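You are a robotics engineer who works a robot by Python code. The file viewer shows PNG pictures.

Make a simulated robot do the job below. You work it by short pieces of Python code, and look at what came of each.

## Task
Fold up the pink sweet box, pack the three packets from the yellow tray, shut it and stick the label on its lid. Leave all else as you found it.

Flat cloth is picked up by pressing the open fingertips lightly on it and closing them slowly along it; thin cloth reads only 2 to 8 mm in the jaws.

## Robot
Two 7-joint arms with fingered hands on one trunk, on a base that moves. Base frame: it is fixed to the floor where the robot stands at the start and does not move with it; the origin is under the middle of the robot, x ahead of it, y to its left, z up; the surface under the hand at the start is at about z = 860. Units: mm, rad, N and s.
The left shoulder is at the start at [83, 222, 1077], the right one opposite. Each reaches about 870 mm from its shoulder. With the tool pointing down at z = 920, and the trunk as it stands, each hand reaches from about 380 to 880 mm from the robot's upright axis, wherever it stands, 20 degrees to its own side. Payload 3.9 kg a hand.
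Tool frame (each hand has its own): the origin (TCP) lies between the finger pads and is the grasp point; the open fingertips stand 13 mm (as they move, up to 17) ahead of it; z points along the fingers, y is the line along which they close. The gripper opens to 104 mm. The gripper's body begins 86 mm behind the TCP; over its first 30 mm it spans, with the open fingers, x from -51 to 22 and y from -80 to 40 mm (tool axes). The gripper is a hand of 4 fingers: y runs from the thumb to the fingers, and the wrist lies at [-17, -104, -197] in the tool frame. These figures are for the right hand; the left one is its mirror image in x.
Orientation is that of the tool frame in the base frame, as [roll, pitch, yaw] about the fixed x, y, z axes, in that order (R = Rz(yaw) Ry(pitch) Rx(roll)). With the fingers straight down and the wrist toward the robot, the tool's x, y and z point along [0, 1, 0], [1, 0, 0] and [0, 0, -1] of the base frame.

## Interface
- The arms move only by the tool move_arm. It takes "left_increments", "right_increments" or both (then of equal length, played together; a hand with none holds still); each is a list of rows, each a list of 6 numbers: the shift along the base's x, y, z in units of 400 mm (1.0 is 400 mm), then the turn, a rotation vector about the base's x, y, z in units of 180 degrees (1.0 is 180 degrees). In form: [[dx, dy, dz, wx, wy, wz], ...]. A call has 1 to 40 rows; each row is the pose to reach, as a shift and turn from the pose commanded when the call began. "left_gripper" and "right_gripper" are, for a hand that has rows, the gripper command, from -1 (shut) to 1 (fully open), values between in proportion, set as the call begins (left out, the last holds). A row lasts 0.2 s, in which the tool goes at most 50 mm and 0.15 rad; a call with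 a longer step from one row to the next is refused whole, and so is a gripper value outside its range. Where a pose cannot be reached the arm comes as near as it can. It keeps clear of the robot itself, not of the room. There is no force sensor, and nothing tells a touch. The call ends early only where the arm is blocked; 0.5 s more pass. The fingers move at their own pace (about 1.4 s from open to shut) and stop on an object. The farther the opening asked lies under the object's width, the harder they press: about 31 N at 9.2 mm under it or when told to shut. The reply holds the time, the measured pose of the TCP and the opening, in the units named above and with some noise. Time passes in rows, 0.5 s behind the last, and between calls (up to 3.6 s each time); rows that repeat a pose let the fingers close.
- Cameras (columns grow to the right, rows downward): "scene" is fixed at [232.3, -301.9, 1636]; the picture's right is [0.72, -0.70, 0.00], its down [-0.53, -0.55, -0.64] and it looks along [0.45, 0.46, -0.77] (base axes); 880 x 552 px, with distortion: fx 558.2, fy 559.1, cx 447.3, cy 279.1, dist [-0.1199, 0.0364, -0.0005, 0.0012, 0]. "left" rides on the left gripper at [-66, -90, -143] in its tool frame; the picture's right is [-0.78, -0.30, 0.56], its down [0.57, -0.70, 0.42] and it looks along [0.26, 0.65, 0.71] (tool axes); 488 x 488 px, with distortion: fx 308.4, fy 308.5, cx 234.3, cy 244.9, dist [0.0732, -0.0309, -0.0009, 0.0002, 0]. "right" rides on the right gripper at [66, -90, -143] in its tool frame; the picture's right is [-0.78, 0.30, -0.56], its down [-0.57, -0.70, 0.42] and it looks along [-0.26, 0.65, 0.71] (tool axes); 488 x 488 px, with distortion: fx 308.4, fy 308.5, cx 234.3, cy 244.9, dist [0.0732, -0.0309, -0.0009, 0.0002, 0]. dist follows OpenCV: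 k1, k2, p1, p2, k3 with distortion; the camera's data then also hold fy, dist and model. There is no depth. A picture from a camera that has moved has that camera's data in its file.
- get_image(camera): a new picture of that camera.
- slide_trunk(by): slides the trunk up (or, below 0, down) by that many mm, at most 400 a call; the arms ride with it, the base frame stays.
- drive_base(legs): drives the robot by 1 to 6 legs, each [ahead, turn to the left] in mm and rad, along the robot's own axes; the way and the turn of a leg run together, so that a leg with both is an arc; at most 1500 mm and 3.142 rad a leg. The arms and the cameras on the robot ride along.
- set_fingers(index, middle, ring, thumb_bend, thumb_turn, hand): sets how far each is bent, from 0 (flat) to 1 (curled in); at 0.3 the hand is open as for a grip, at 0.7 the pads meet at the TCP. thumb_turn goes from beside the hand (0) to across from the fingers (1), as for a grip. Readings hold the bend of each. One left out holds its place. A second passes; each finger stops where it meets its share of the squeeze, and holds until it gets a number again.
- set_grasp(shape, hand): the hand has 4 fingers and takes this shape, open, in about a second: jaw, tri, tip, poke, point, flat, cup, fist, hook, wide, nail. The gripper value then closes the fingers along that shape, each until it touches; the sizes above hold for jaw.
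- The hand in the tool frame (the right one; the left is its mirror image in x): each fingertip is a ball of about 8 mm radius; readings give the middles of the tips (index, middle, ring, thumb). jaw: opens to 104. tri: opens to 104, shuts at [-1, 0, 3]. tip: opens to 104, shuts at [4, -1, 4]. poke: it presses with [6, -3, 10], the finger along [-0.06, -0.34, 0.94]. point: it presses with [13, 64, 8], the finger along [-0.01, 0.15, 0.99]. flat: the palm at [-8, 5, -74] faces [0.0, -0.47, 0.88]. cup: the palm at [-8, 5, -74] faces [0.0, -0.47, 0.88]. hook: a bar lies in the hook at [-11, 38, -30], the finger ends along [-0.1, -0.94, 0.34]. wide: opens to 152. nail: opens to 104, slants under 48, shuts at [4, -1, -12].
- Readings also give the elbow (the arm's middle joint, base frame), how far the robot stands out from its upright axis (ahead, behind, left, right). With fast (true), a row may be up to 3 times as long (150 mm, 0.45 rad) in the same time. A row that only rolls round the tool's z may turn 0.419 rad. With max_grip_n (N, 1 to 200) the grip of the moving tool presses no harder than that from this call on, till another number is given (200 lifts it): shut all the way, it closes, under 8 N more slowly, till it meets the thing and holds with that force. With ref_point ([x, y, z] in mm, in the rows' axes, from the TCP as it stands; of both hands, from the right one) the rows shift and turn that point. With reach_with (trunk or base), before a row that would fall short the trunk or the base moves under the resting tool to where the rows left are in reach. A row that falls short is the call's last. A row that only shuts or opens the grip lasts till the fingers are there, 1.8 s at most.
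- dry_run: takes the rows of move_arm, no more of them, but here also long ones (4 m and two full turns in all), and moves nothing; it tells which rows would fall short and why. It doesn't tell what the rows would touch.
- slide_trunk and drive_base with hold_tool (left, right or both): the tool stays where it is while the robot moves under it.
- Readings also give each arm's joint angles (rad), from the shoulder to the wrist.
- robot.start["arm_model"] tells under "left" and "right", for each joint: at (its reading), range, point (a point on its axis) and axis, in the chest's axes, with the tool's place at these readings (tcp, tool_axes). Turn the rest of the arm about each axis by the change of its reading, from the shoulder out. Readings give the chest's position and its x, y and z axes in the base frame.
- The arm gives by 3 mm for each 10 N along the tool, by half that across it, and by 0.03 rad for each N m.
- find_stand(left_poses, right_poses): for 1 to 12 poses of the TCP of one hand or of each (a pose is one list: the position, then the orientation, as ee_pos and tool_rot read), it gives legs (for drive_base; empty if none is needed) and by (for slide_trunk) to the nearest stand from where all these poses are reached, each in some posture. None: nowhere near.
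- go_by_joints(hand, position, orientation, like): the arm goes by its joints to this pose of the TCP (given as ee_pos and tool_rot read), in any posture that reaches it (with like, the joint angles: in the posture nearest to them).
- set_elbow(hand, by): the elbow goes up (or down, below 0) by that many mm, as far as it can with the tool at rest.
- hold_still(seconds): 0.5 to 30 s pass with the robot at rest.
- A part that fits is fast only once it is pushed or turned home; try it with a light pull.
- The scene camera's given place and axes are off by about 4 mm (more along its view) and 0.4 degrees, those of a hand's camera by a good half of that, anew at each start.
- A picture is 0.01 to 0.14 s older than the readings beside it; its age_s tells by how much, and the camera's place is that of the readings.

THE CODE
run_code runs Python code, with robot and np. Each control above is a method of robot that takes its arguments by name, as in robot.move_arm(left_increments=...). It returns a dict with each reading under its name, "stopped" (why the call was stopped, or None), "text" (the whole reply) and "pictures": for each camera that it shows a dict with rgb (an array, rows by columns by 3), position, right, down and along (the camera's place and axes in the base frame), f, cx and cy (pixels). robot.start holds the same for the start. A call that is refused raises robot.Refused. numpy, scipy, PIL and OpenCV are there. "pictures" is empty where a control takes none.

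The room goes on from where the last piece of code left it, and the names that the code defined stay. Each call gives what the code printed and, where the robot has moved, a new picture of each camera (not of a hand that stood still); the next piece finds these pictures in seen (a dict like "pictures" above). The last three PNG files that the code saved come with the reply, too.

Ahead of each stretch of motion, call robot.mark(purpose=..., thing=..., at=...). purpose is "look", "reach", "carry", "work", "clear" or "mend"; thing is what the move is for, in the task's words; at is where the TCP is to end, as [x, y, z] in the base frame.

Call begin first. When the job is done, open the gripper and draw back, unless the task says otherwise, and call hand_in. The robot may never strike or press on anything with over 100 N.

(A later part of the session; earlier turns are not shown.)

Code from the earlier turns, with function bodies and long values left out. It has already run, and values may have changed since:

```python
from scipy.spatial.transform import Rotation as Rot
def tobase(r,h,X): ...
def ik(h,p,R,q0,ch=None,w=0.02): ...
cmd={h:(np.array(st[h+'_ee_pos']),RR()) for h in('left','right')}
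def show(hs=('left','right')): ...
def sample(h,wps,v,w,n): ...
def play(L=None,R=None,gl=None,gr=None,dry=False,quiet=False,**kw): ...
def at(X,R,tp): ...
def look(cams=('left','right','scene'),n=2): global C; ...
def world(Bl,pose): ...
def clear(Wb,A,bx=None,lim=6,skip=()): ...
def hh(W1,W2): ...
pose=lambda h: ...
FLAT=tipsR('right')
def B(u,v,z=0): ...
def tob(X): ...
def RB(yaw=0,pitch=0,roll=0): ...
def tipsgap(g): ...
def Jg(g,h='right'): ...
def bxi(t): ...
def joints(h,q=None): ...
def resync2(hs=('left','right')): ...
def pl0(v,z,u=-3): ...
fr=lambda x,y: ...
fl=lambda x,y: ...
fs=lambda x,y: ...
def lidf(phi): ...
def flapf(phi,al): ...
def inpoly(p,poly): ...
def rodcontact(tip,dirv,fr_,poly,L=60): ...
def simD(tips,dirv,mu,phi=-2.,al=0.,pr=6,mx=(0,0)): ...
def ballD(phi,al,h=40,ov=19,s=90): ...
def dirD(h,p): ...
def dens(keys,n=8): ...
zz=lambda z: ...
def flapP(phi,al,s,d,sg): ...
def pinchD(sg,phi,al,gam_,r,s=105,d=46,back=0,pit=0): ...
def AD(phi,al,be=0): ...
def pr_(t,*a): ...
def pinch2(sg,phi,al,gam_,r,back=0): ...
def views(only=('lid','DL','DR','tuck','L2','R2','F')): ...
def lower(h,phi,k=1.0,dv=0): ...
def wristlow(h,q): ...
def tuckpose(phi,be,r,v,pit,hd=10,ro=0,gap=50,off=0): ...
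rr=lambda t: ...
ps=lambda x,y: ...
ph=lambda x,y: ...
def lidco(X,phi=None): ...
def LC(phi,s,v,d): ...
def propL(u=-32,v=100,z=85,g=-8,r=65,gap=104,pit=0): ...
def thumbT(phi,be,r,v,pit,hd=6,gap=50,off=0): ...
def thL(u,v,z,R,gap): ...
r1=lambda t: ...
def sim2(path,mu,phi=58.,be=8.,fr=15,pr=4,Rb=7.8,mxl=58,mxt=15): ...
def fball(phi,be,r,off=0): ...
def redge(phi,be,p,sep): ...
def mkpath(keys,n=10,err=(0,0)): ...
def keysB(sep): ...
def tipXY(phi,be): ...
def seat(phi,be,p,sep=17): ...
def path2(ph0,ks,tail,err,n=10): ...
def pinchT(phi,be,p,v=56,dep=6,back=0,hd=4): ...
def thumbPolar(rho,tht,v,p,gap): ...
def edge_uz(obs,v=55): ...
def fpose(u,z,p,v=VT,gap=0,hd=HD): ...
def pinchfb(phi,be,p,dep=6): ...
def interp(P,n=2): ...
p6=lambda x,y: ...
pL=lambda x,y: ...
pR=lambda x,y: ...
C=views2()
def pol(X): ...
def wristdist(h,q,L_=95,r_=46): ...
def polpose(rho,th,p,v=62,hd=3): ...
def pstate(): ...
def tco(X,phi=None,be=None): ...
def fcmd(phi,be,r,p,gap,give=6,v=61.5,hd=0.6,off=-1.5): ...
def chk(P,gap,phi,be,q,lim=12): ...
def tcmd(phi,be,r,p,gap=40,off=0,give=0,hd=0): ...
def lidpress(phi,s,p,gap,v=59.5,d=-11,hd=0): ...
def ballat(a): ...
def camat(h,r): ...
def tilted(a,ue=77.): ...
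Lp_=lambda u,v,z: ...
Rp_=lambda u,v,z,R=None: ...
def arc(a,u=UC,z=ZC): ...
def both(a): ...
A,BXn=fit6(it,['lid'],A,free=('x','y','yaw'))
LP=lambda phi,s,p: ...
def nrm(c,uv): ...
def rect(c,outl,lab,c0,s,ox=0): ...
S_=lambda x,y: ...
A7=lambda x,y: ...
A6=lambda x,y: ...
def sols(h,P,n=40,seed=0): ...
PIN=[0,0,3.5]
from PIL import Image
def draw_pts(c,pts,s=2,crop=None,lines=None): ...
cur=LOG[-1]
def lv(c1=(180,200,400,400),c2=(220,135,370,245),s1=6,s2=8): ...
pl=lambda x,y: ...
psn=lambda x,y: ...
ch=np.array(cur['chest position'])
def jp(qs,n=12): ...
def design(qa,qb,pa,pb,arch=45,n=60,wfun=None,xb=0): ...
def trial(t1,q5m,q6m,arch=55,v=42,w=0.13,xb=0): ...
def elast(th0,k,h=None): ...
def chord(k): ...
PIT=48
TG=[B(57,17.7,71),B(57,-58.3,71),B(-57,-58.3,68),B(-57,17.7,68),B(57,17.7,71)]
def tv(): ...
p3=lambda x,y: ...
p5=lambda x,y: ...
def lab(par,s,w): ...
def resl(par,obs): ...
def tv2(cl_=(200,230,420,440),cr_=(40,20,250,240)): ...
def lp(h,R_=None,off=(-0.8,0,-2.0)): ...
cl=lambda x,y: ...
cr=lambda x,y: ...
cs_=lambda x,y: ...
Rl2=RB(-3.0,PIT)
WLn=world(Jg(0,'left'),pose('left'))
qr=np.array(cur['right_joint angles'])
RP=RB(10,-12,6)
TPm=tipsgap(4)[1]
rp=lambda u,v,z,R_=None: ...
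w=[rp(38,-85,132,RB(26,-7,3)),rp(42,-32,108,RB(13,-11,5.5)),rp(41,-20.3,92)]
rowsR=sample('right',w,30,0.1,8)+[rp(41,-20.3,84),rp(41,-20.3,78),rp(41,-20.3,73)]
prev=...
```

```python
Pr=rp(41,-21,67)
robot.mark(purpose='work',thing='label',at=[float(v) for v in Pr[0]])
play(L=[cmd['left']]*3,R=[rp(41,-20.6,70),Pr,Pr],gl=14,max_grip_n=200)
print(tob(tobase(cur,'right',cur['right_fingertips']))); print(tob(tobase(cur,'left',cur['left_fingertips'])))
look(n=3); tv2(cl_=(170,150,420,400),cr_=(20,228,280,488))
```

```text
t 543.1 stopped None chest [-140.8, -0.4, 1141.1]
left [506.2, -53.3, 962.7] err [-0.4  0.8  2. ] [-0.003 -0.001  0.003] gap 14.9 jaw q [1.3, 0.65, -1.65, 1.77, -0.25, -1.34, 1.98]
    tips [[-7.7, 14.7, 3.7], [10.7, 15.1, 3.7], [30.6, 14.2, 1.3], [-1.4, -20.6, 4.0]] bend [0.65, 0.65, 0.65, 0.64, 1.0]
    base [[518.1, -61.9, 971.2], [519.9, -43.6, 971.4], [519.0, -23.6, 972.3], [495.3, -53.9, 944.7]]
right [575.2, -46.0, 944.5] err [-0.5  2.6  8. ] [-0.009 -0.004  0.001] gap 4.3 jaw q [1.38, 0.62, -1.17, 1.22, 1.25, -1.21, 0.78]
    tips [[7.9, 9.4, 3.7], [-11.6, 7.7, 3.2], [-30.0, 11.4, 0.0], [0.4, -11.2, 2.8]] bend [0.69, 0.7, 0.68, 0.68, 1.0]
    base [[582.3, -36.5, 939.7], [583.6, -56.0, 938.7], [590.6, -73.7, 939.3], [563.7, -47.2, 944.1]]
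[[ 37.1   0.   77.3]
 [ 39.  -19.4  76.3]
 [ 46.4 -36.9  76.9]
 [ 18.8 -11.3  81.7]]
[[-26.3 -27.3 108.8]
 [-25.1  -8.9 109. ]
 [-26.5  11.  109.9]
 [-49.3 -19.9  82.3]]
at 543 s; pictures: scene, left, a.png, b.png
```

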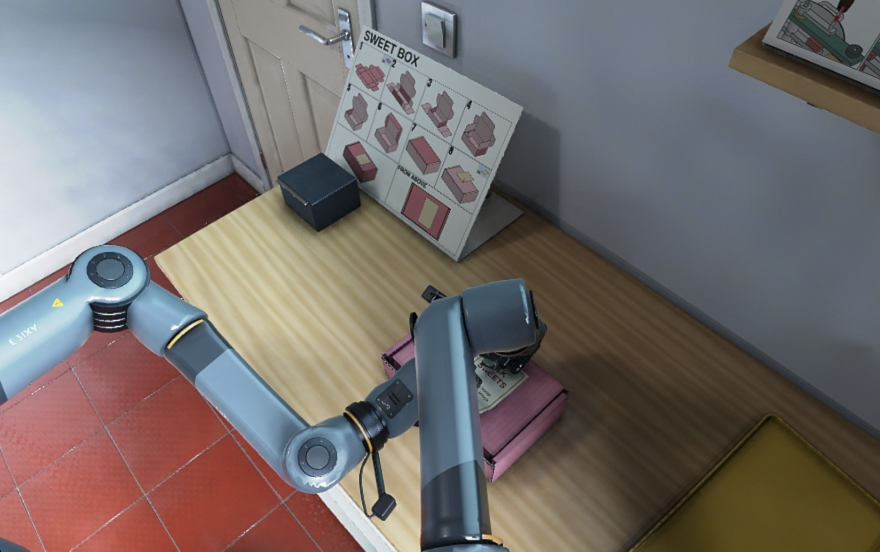

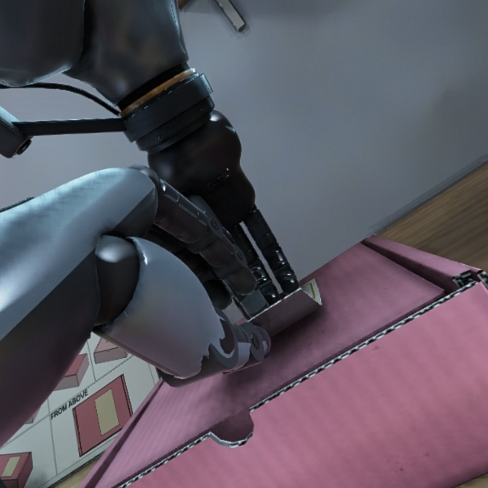

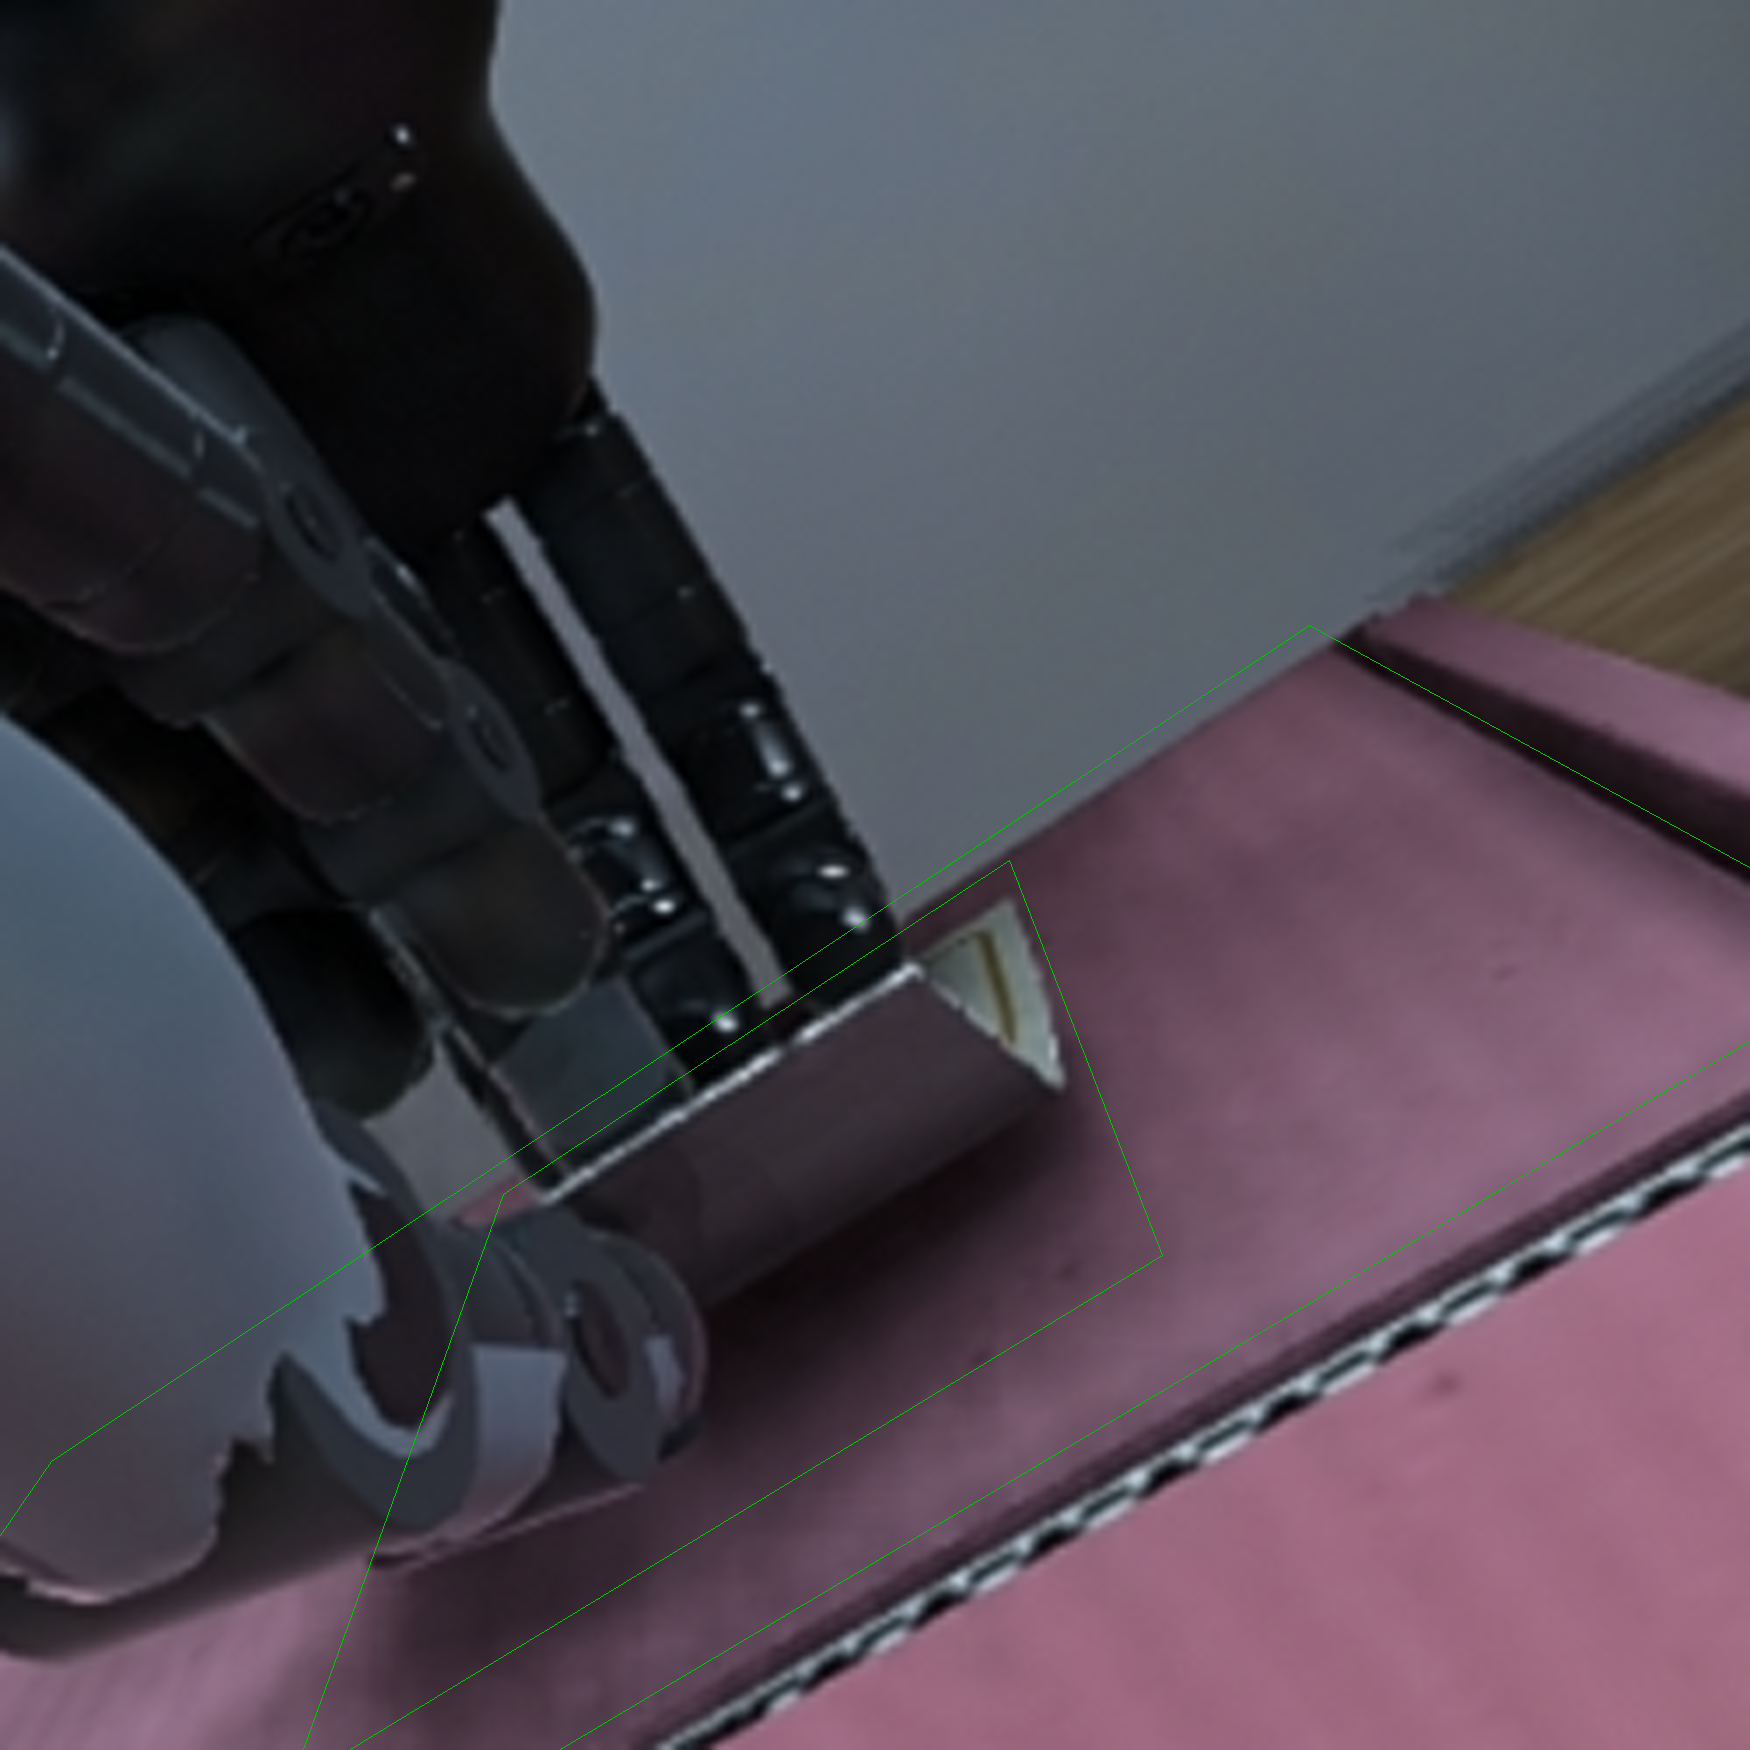

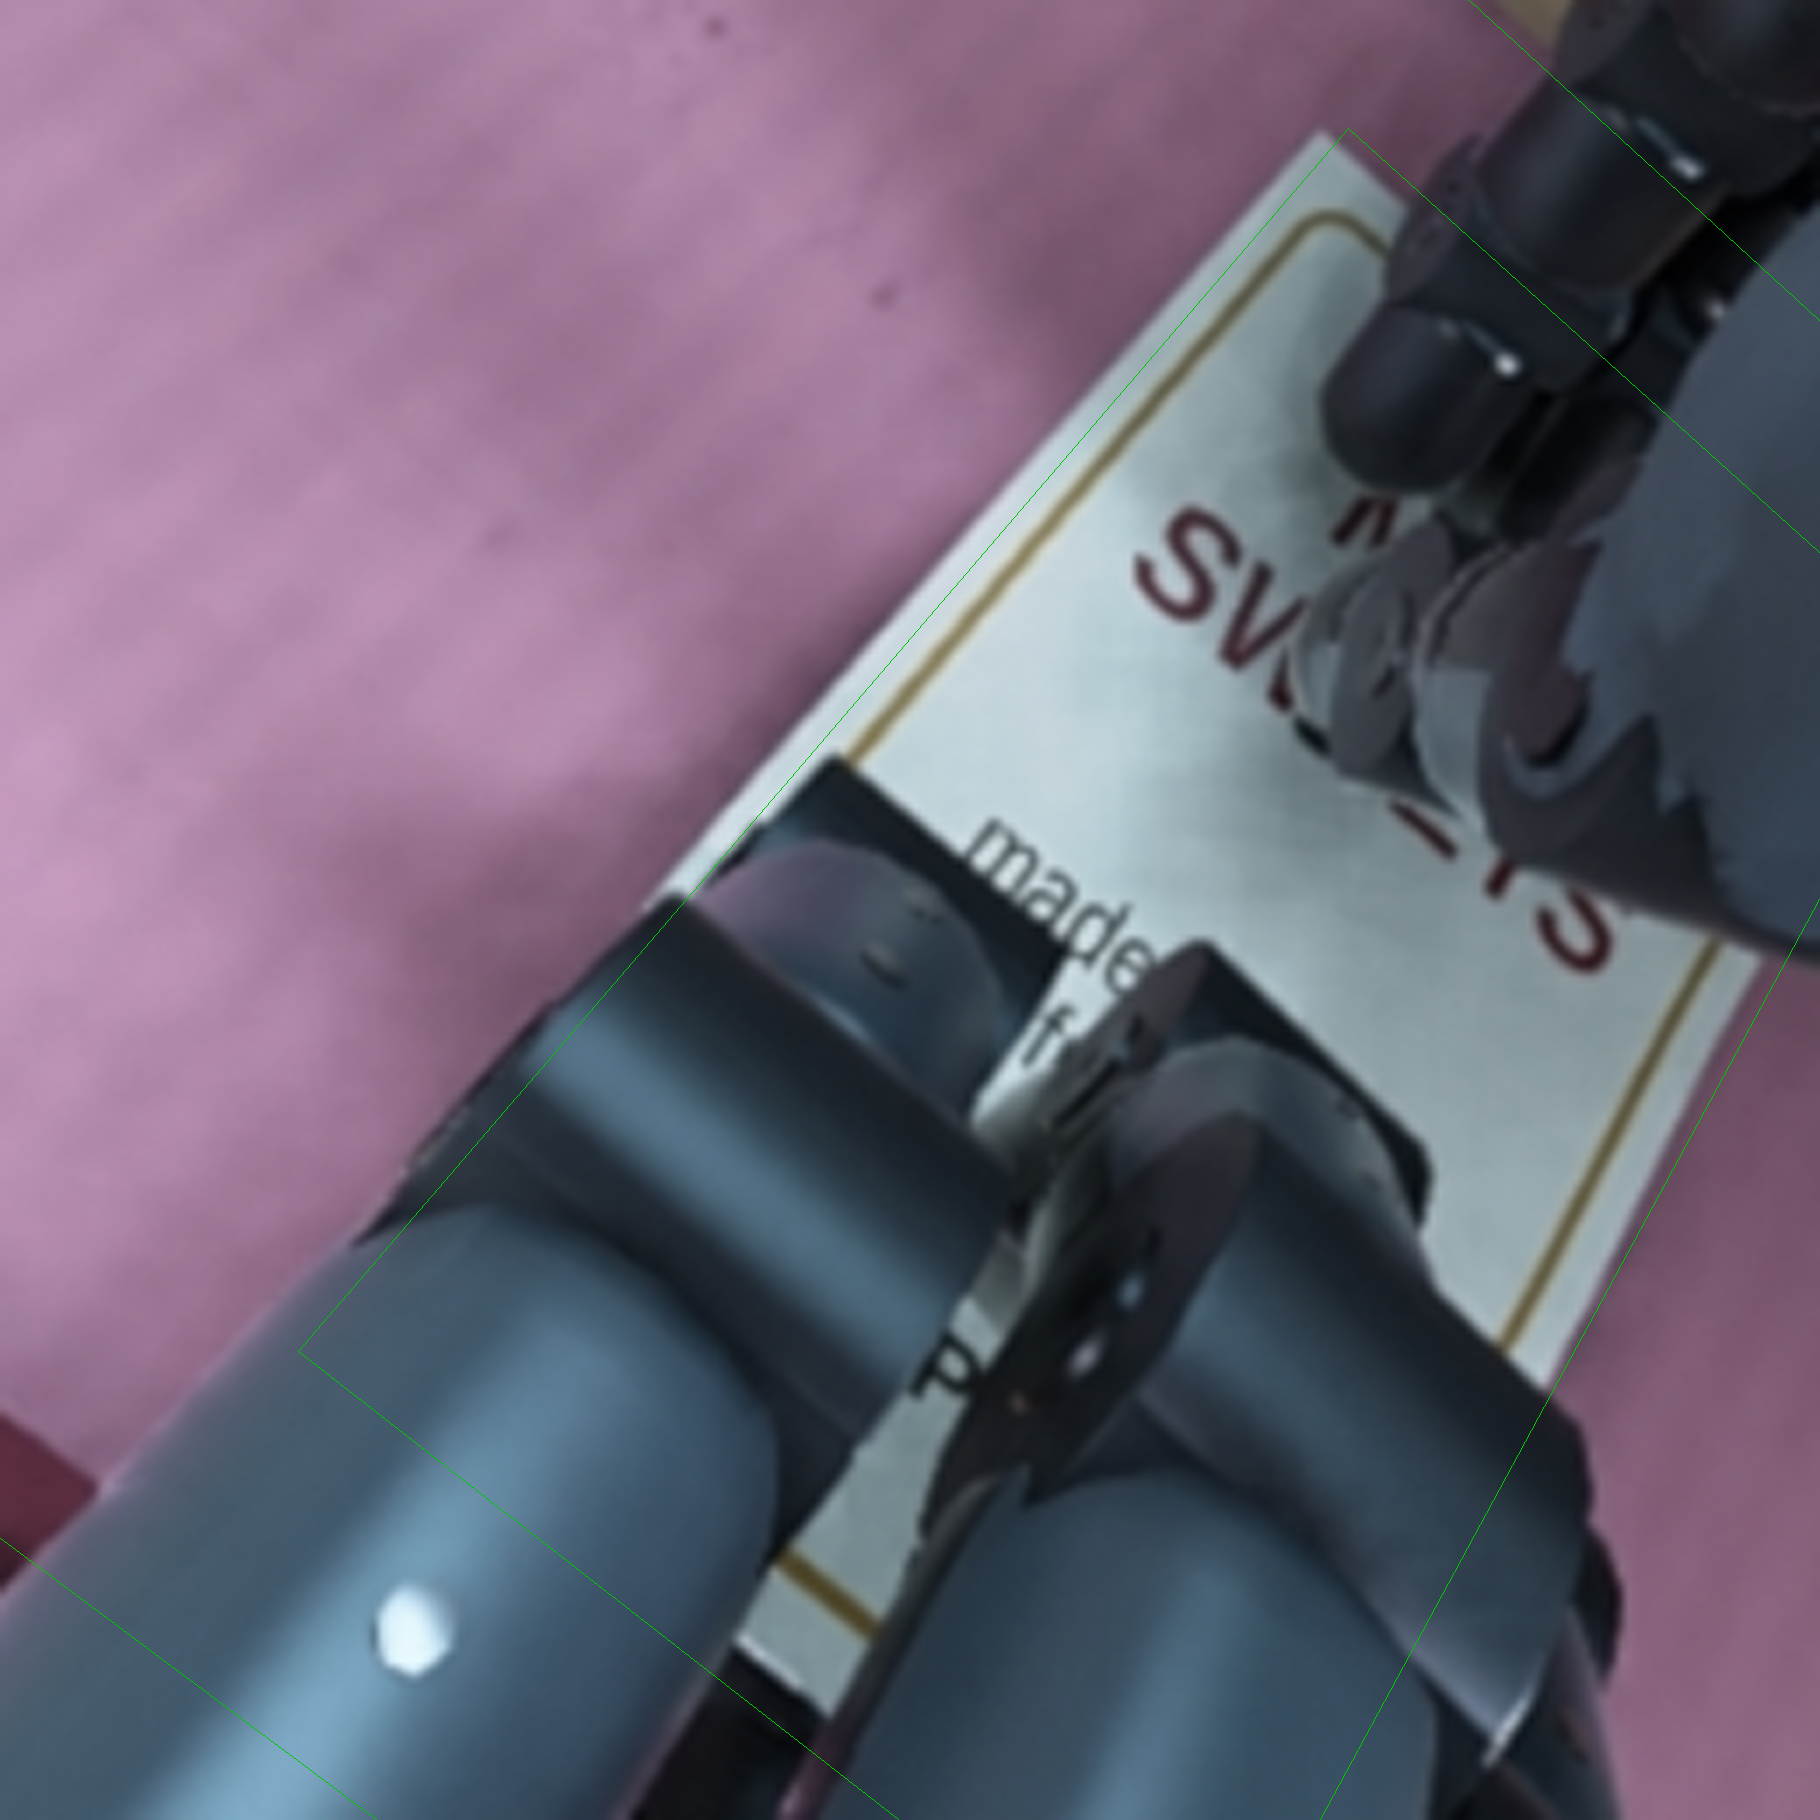

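```python
ch=np.array(cur['chest position'])
wl=[at(B(-62,-20,97),Rl2,PIN),at(B(-100,-12,104),RB(-6,PIT),PIN),at(B(-150,45,122),RB(-22,PIT),PIN)]
rowsL=[at(B(-46,-20,96.5),Rl2,PIN),wl[0]]
cm=cmd['left']; cmd['left']=wl[0]; rowsL+=sample('left',wl[1:],30,.1,5); cmd['left']=cm
q=np.array(cur['left_joint angles'])
for P_ in rowsL:
    q,e1,e2=ik('left',*P_,q,ch); print(tob(P_[0]),q.round(2),wristlow('left',q),clear(world(Jg(15,'left'),P_),A,lim=10))
play(L=rowsL,dry=True)
WLn=world(Jg(15,'left'),rowsL[-1])
for u in(20,0,-20,-46):
    for v in(-30,-11): print(u,v,hh(WLn,world(Jg(4,'right'),rp(u,v,74))),clear(world(Jg(4,'right'),rp(u,v,74)),A,lim=4))
```

```text
[[-48.6 -19.9  98.8]] [ 1.3   0.65 -1.66  1.8  -0.25 -1.37  1.97] (np.float64(56.4), array([ 282.,  -20., 1016.])) {'F': ('thumb2', 9.5), 'lid': ('thumbT', 6.8), 'tuck': ('thumb2', 8.0)}
[[-64.6 -19.9  99.3]] [ 1.29  0.66 -1.66  1.85 -0.26 -1.41  1.97] (np.float64(56.8), array([ 267.,  -20., 1016.])) {'F': ('thumbT', 8.7), 'lid': ('thumbT', 7.8), 'tuck': ('thumbT', 7.8)}
[[-88.3 -14.8 103.7]] [ 1.28  0.72 -1.67  1.96 -0.29 -1.43  1.96] (np.float64(61.1), array([ 244.,   -7., 1021.])) {}
[[-108.4   -5.   108.5]] [ 1.28  0.8  -1.69  2.06 -0.33 -1.4   1.96] (np.float64(65.8), array([ 227.,   15., 1026.])) {}
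[[-123.1   12.   113.7]] [ 1.27  0.93 -1.71  2.15 -0.4  -1.3   1.98] (np.float64(71.3), array([ 218.,   49., 1031.])) {}
[[-137.8   29.   119. ]] [ 1.26  1.06 -1.72  2.22 -0.48 -1.17  2.02] (np.float64(77.1), array([ 210.,   83., 1036.])) {}
[[-152.4   46.   124.3]] [ 1.25  1.2  -1.73  2.28 -0.57 -1.03  2.07] (np.float64(83.2), array([ 204.,  117., 1041.])) {}
every row is in reach
20 -30 ('middle1', 'cam', 88.2) {'lid': ('middleT', -3.7)}
20 -11 ('middle1', 'cam', 84.2) {'lid': ('middleT', -3.7)}
0 -30 ('middle1', 'cam', 75.6) {'lid': ('middleT', -3.7)}
0 -11 ('middle1', 'cam', 71.1) {'lid': ('middleT', -3.7)}
-20 -30 ('middle1', 'cam', 65.6) {'lid': ('middleT', -3.7)}
-20 -11 ('middle1', 'cam', 60.5) {'lid': ('middleT', -3.7)}
-46 -30 ('middle0', 'cam', 56.5) {'lid': ('middleT', -3.7), 'tuck': ('thumbT', 2.8)}
-46 -11 ('middle0', 'cam', 49.5) {'lid': ('middleT', -3.7), 'tuck': ('thumbT', 2.8)}
at 543 s; pictures: scene
```

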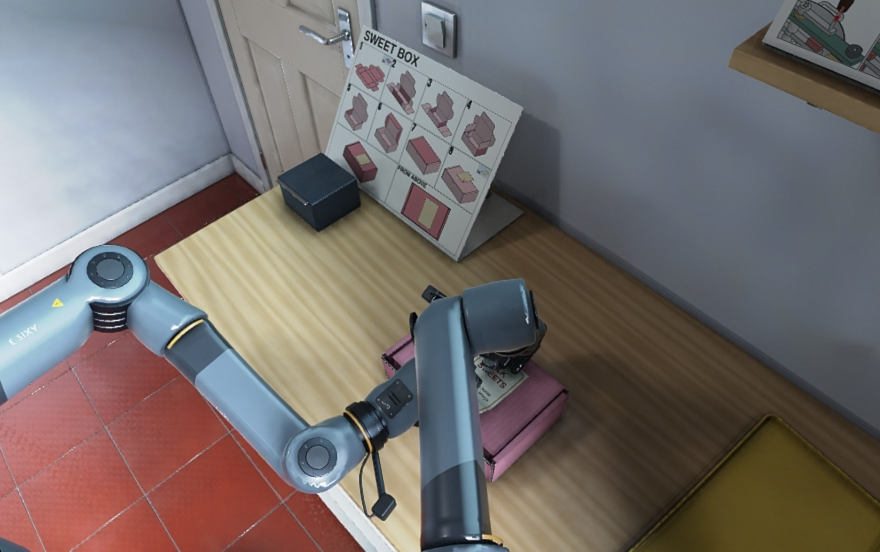

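```python
robot.mark(purpose='clear',thing='label',at=[float(v) for v in rowsL[-1][0]])
play(L=rowsL)
look(n=3); tv2(cl_=(170,150,420,400),cr_=(20,228,280,488))
```

```text
t 545.4 stopped None chest [-142.8, -0.5, 1138.7]
left [392.7, 15.0, 987.3] err [-1.6 -0.   0.6] [ 0.    -0.007  0.006] gap 15.0 jaw q [1.25, 1.2, -1.74, 2.29, -0.57, -1.04, 2.06]
    tips [[-8.2, 13.9, 3.8], [10.7, 15.1, 3.7], [30.6, 14.2, 1.3], [0.0, -18.7, 2.9]] bend [0.65, 0.65, 0.65, 0.64, 1.0]
    base [[400.5, 2.7, 995.1], [408.7, 19.7, 996.2], [414.4, 38.9, 997.1], [383.3, 19.1, 971.4]]
at 545 s; pictures: scene, left, a.png, b.png
```

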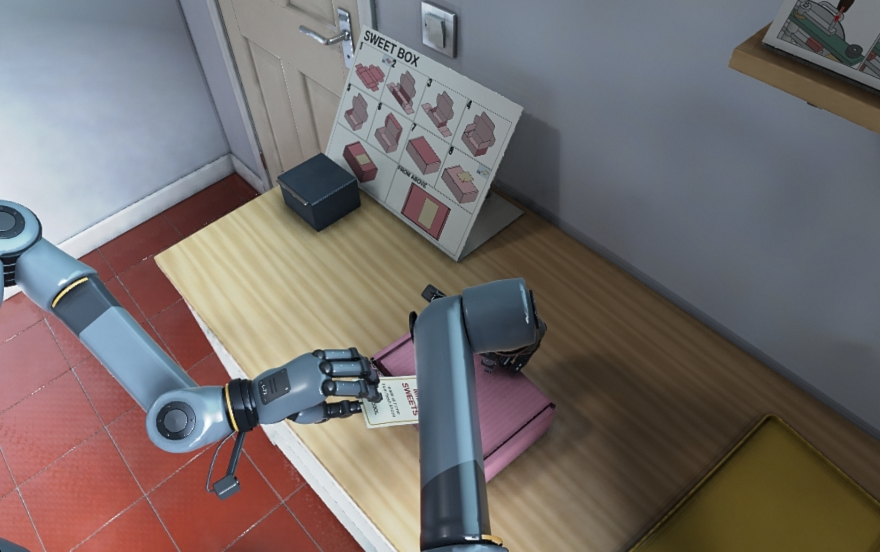

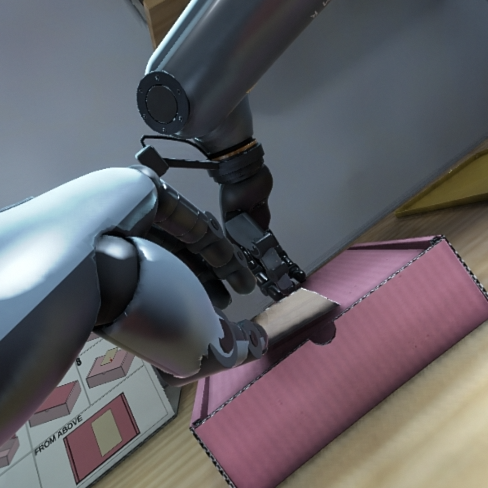

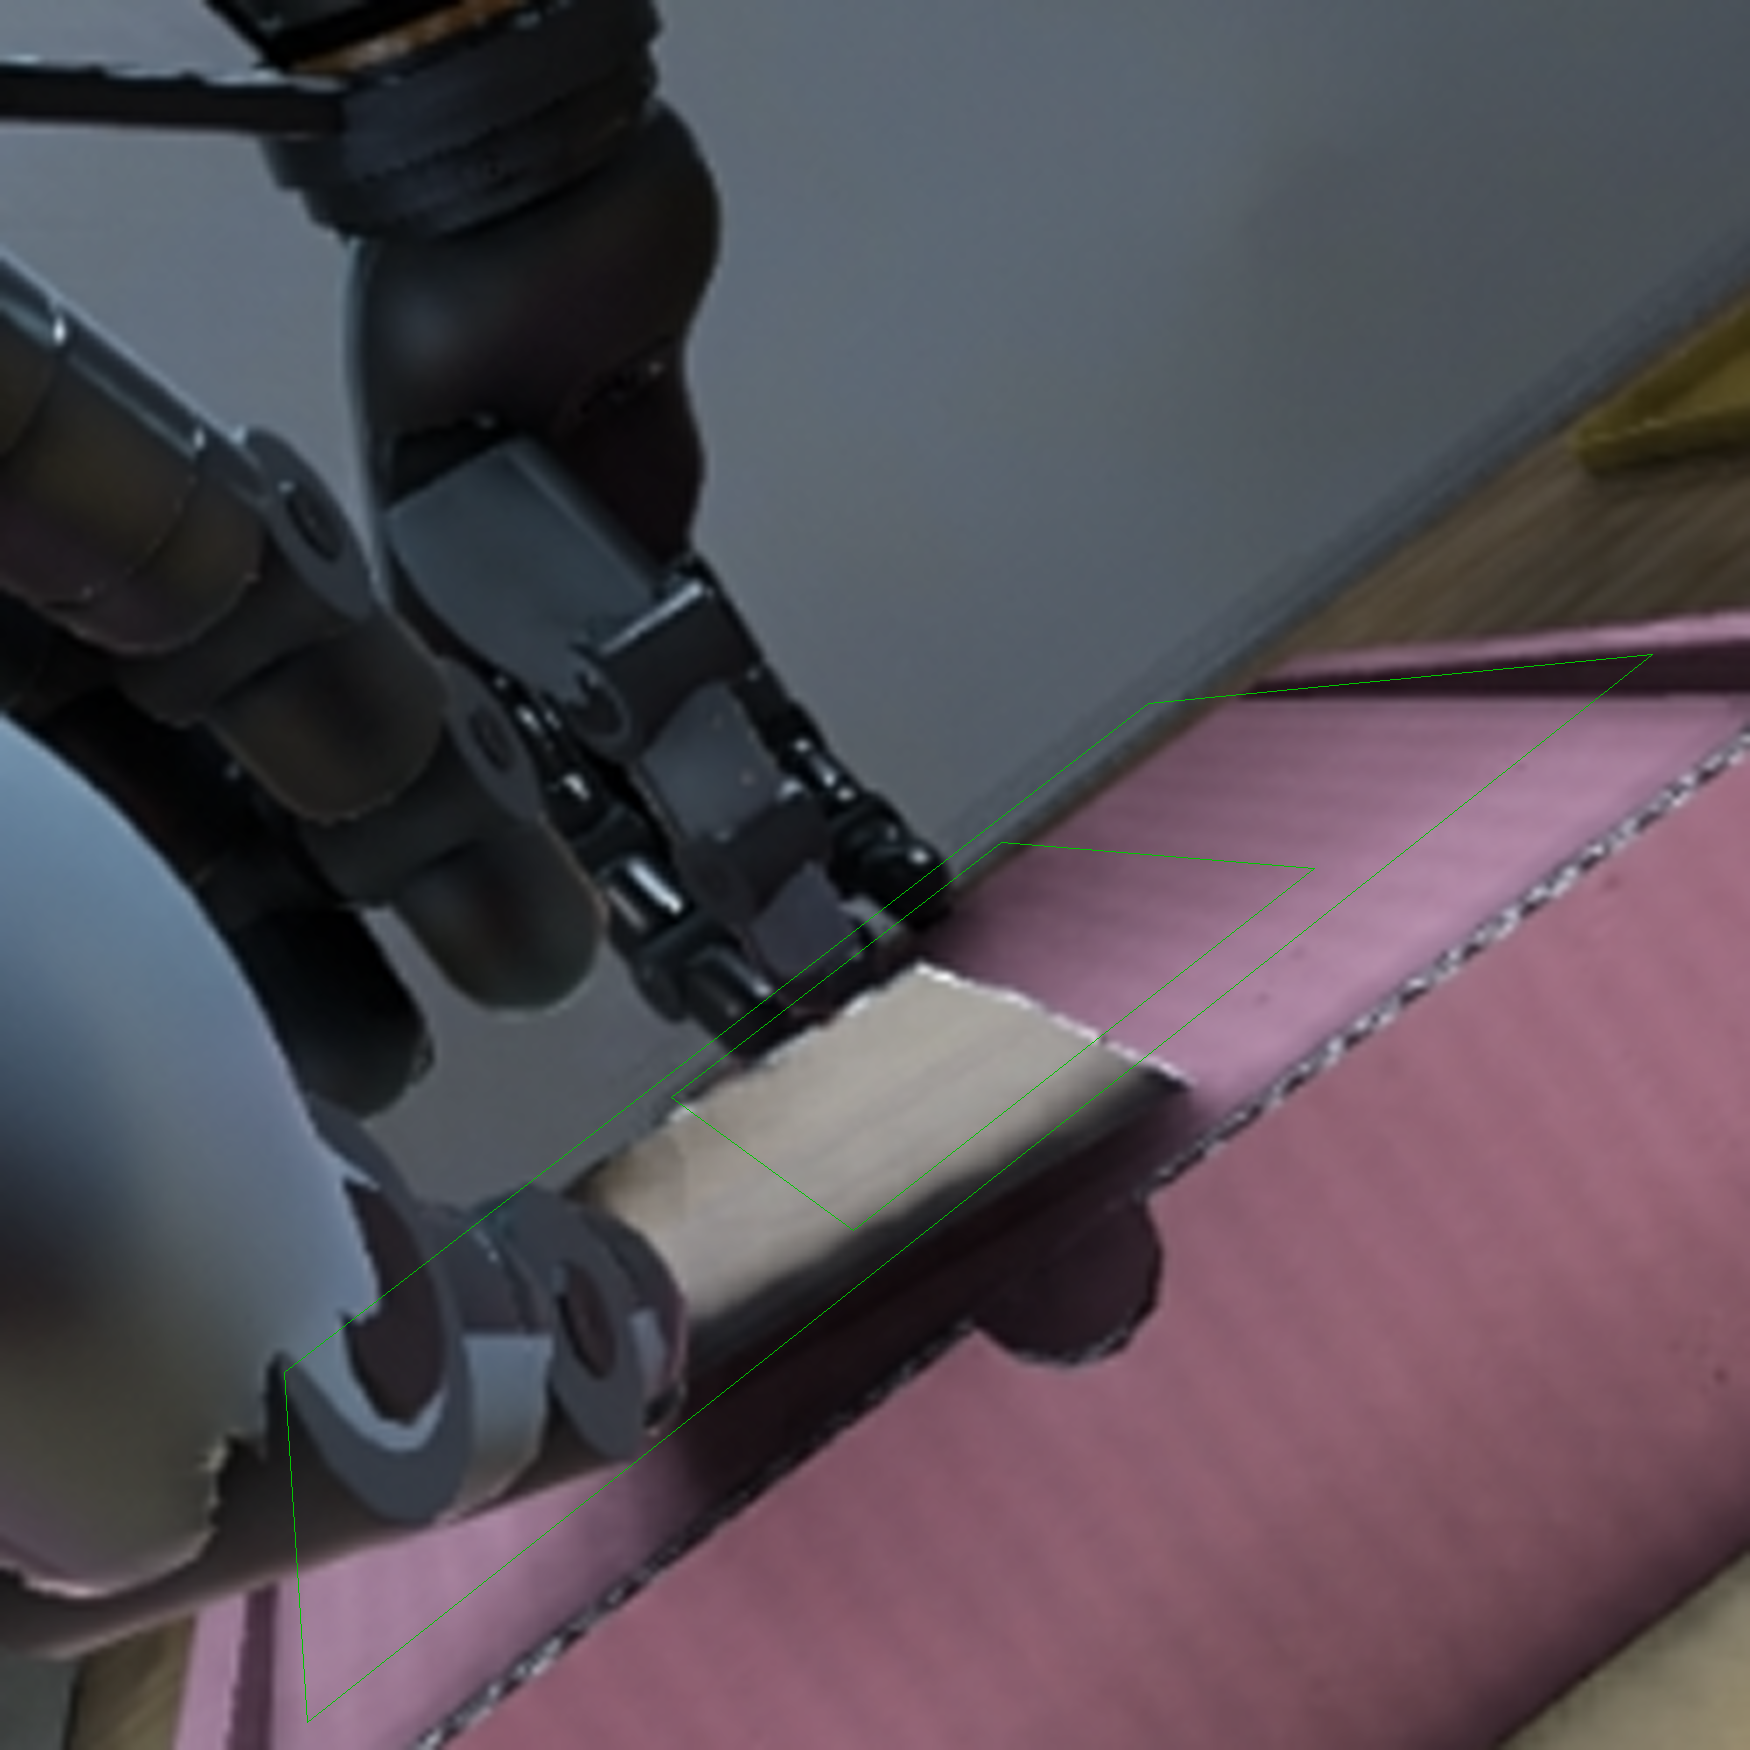

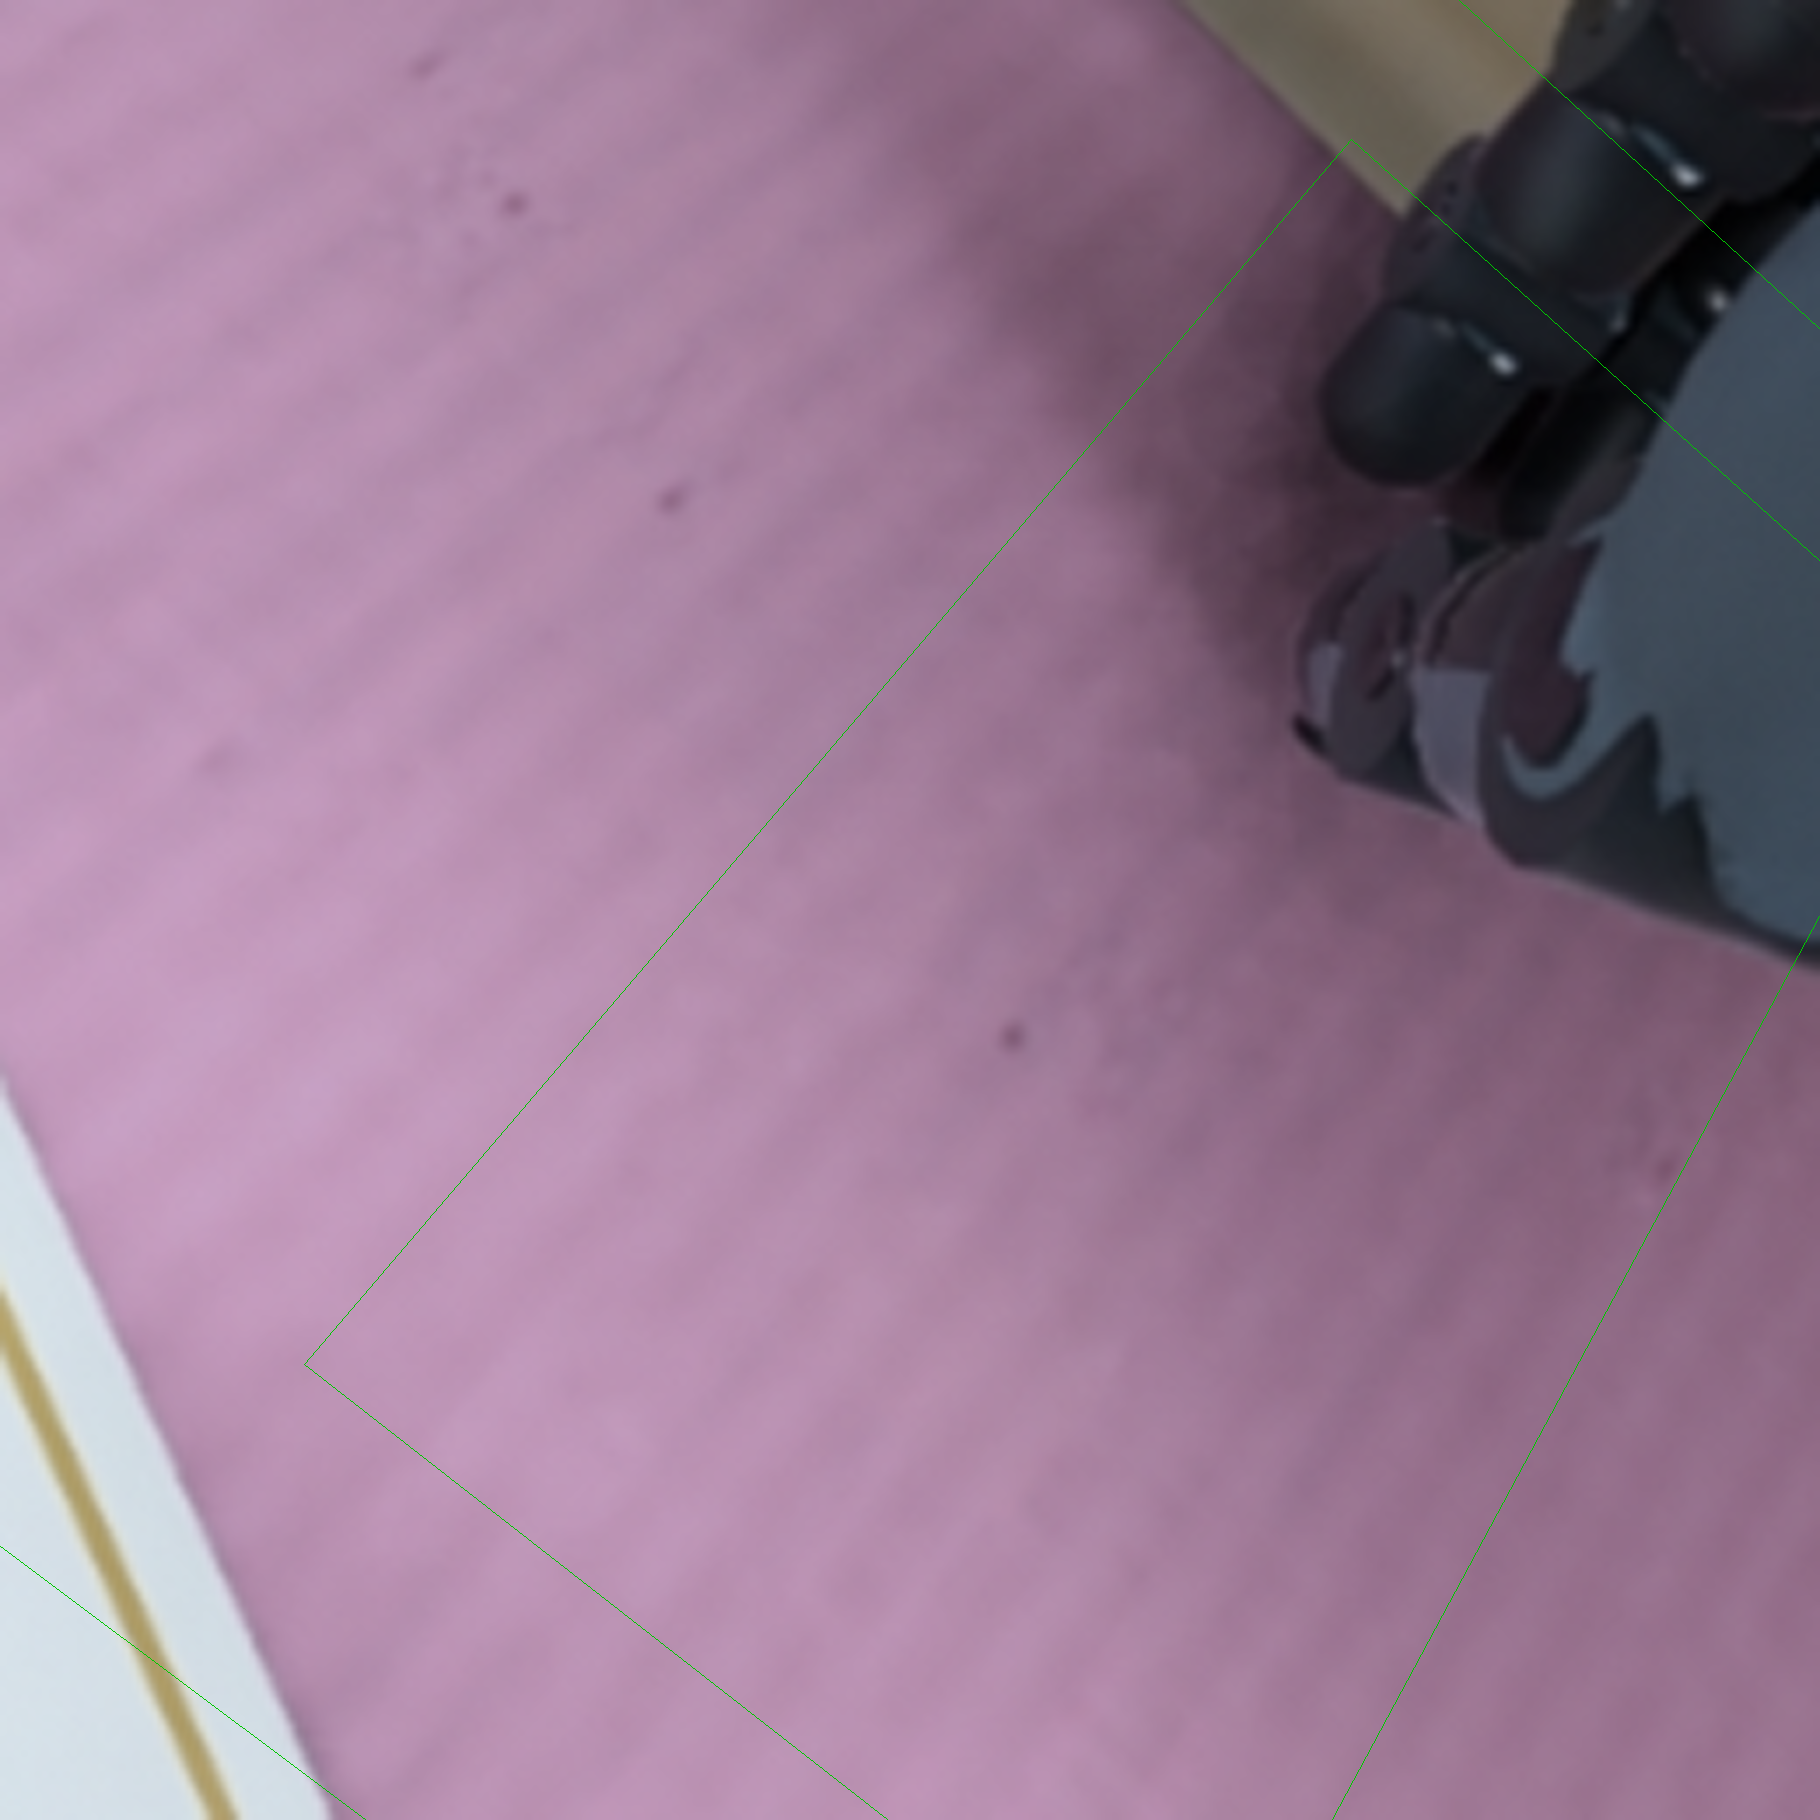

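```python
look(n=6)
tips=tobase(cur,'left',cur['left_fingertips'])
Image.fromarray(draw_pts(C['scene'],list(tips),s=10,crop=(310,330,470,470))).save('s.png')
Image.fromarray(draw_pts(C['left'],list(tips),s=10,crop=(195,250,365,400))).save('a.png')
Image.fromarray(draw_pts(C['right'],[],s=3)).save('b.png')
show()
```

```text
t 545.4 stopped None chest [-142.8, -0.5, 1138.7]
left [392.7, 15.0, 987.3] err [-1.6 -0.   0.6] [ 0.    -0.007  0.006] gap 15.0 jaw q [1.25, 1.2, -1.74, 2.29, -0.57, -1.04, 2.06]
    tips [[-8.2, 13.9, 3.8], [10.7, 15.1, 3.7], [30.6, 14.2, 1.3], [0.0, -18.7, 2.9]] bend [0.65, 0.65, 0.65, 0.64, 1.0]
    base [[400.5, 2.7, 995.1], [408.7, 19.7, 996.2], [414.4, 38.9, 997.1], [383.3, 19.1, 971.4]]
right [574.5, -46.9, 944.8] err [-1.2  1.7  8.3] [-0.006 -0.006 -0.001] gap 4.1 jaw q [1.38, 0.62, -1.17, 1.22, 1.25, -1.21, 0.78]
    tips [[8.4, 10.9, 4.0], [-11.2, 10.1, 4.1], [-29.8, 10.2, 0.0], [0.4, -11.2, 2.8]] bend [0.67, 0.68, 0.69, 0.68, 1.0]
    base [[583.0, -36.6, 939.5], [585.0, -56.0, 937.7], [588.6, -74.6, 939.8], [563.0, -48.1, 944.4]]
at 545 s; pictures: s.png, a.png, b.png
```

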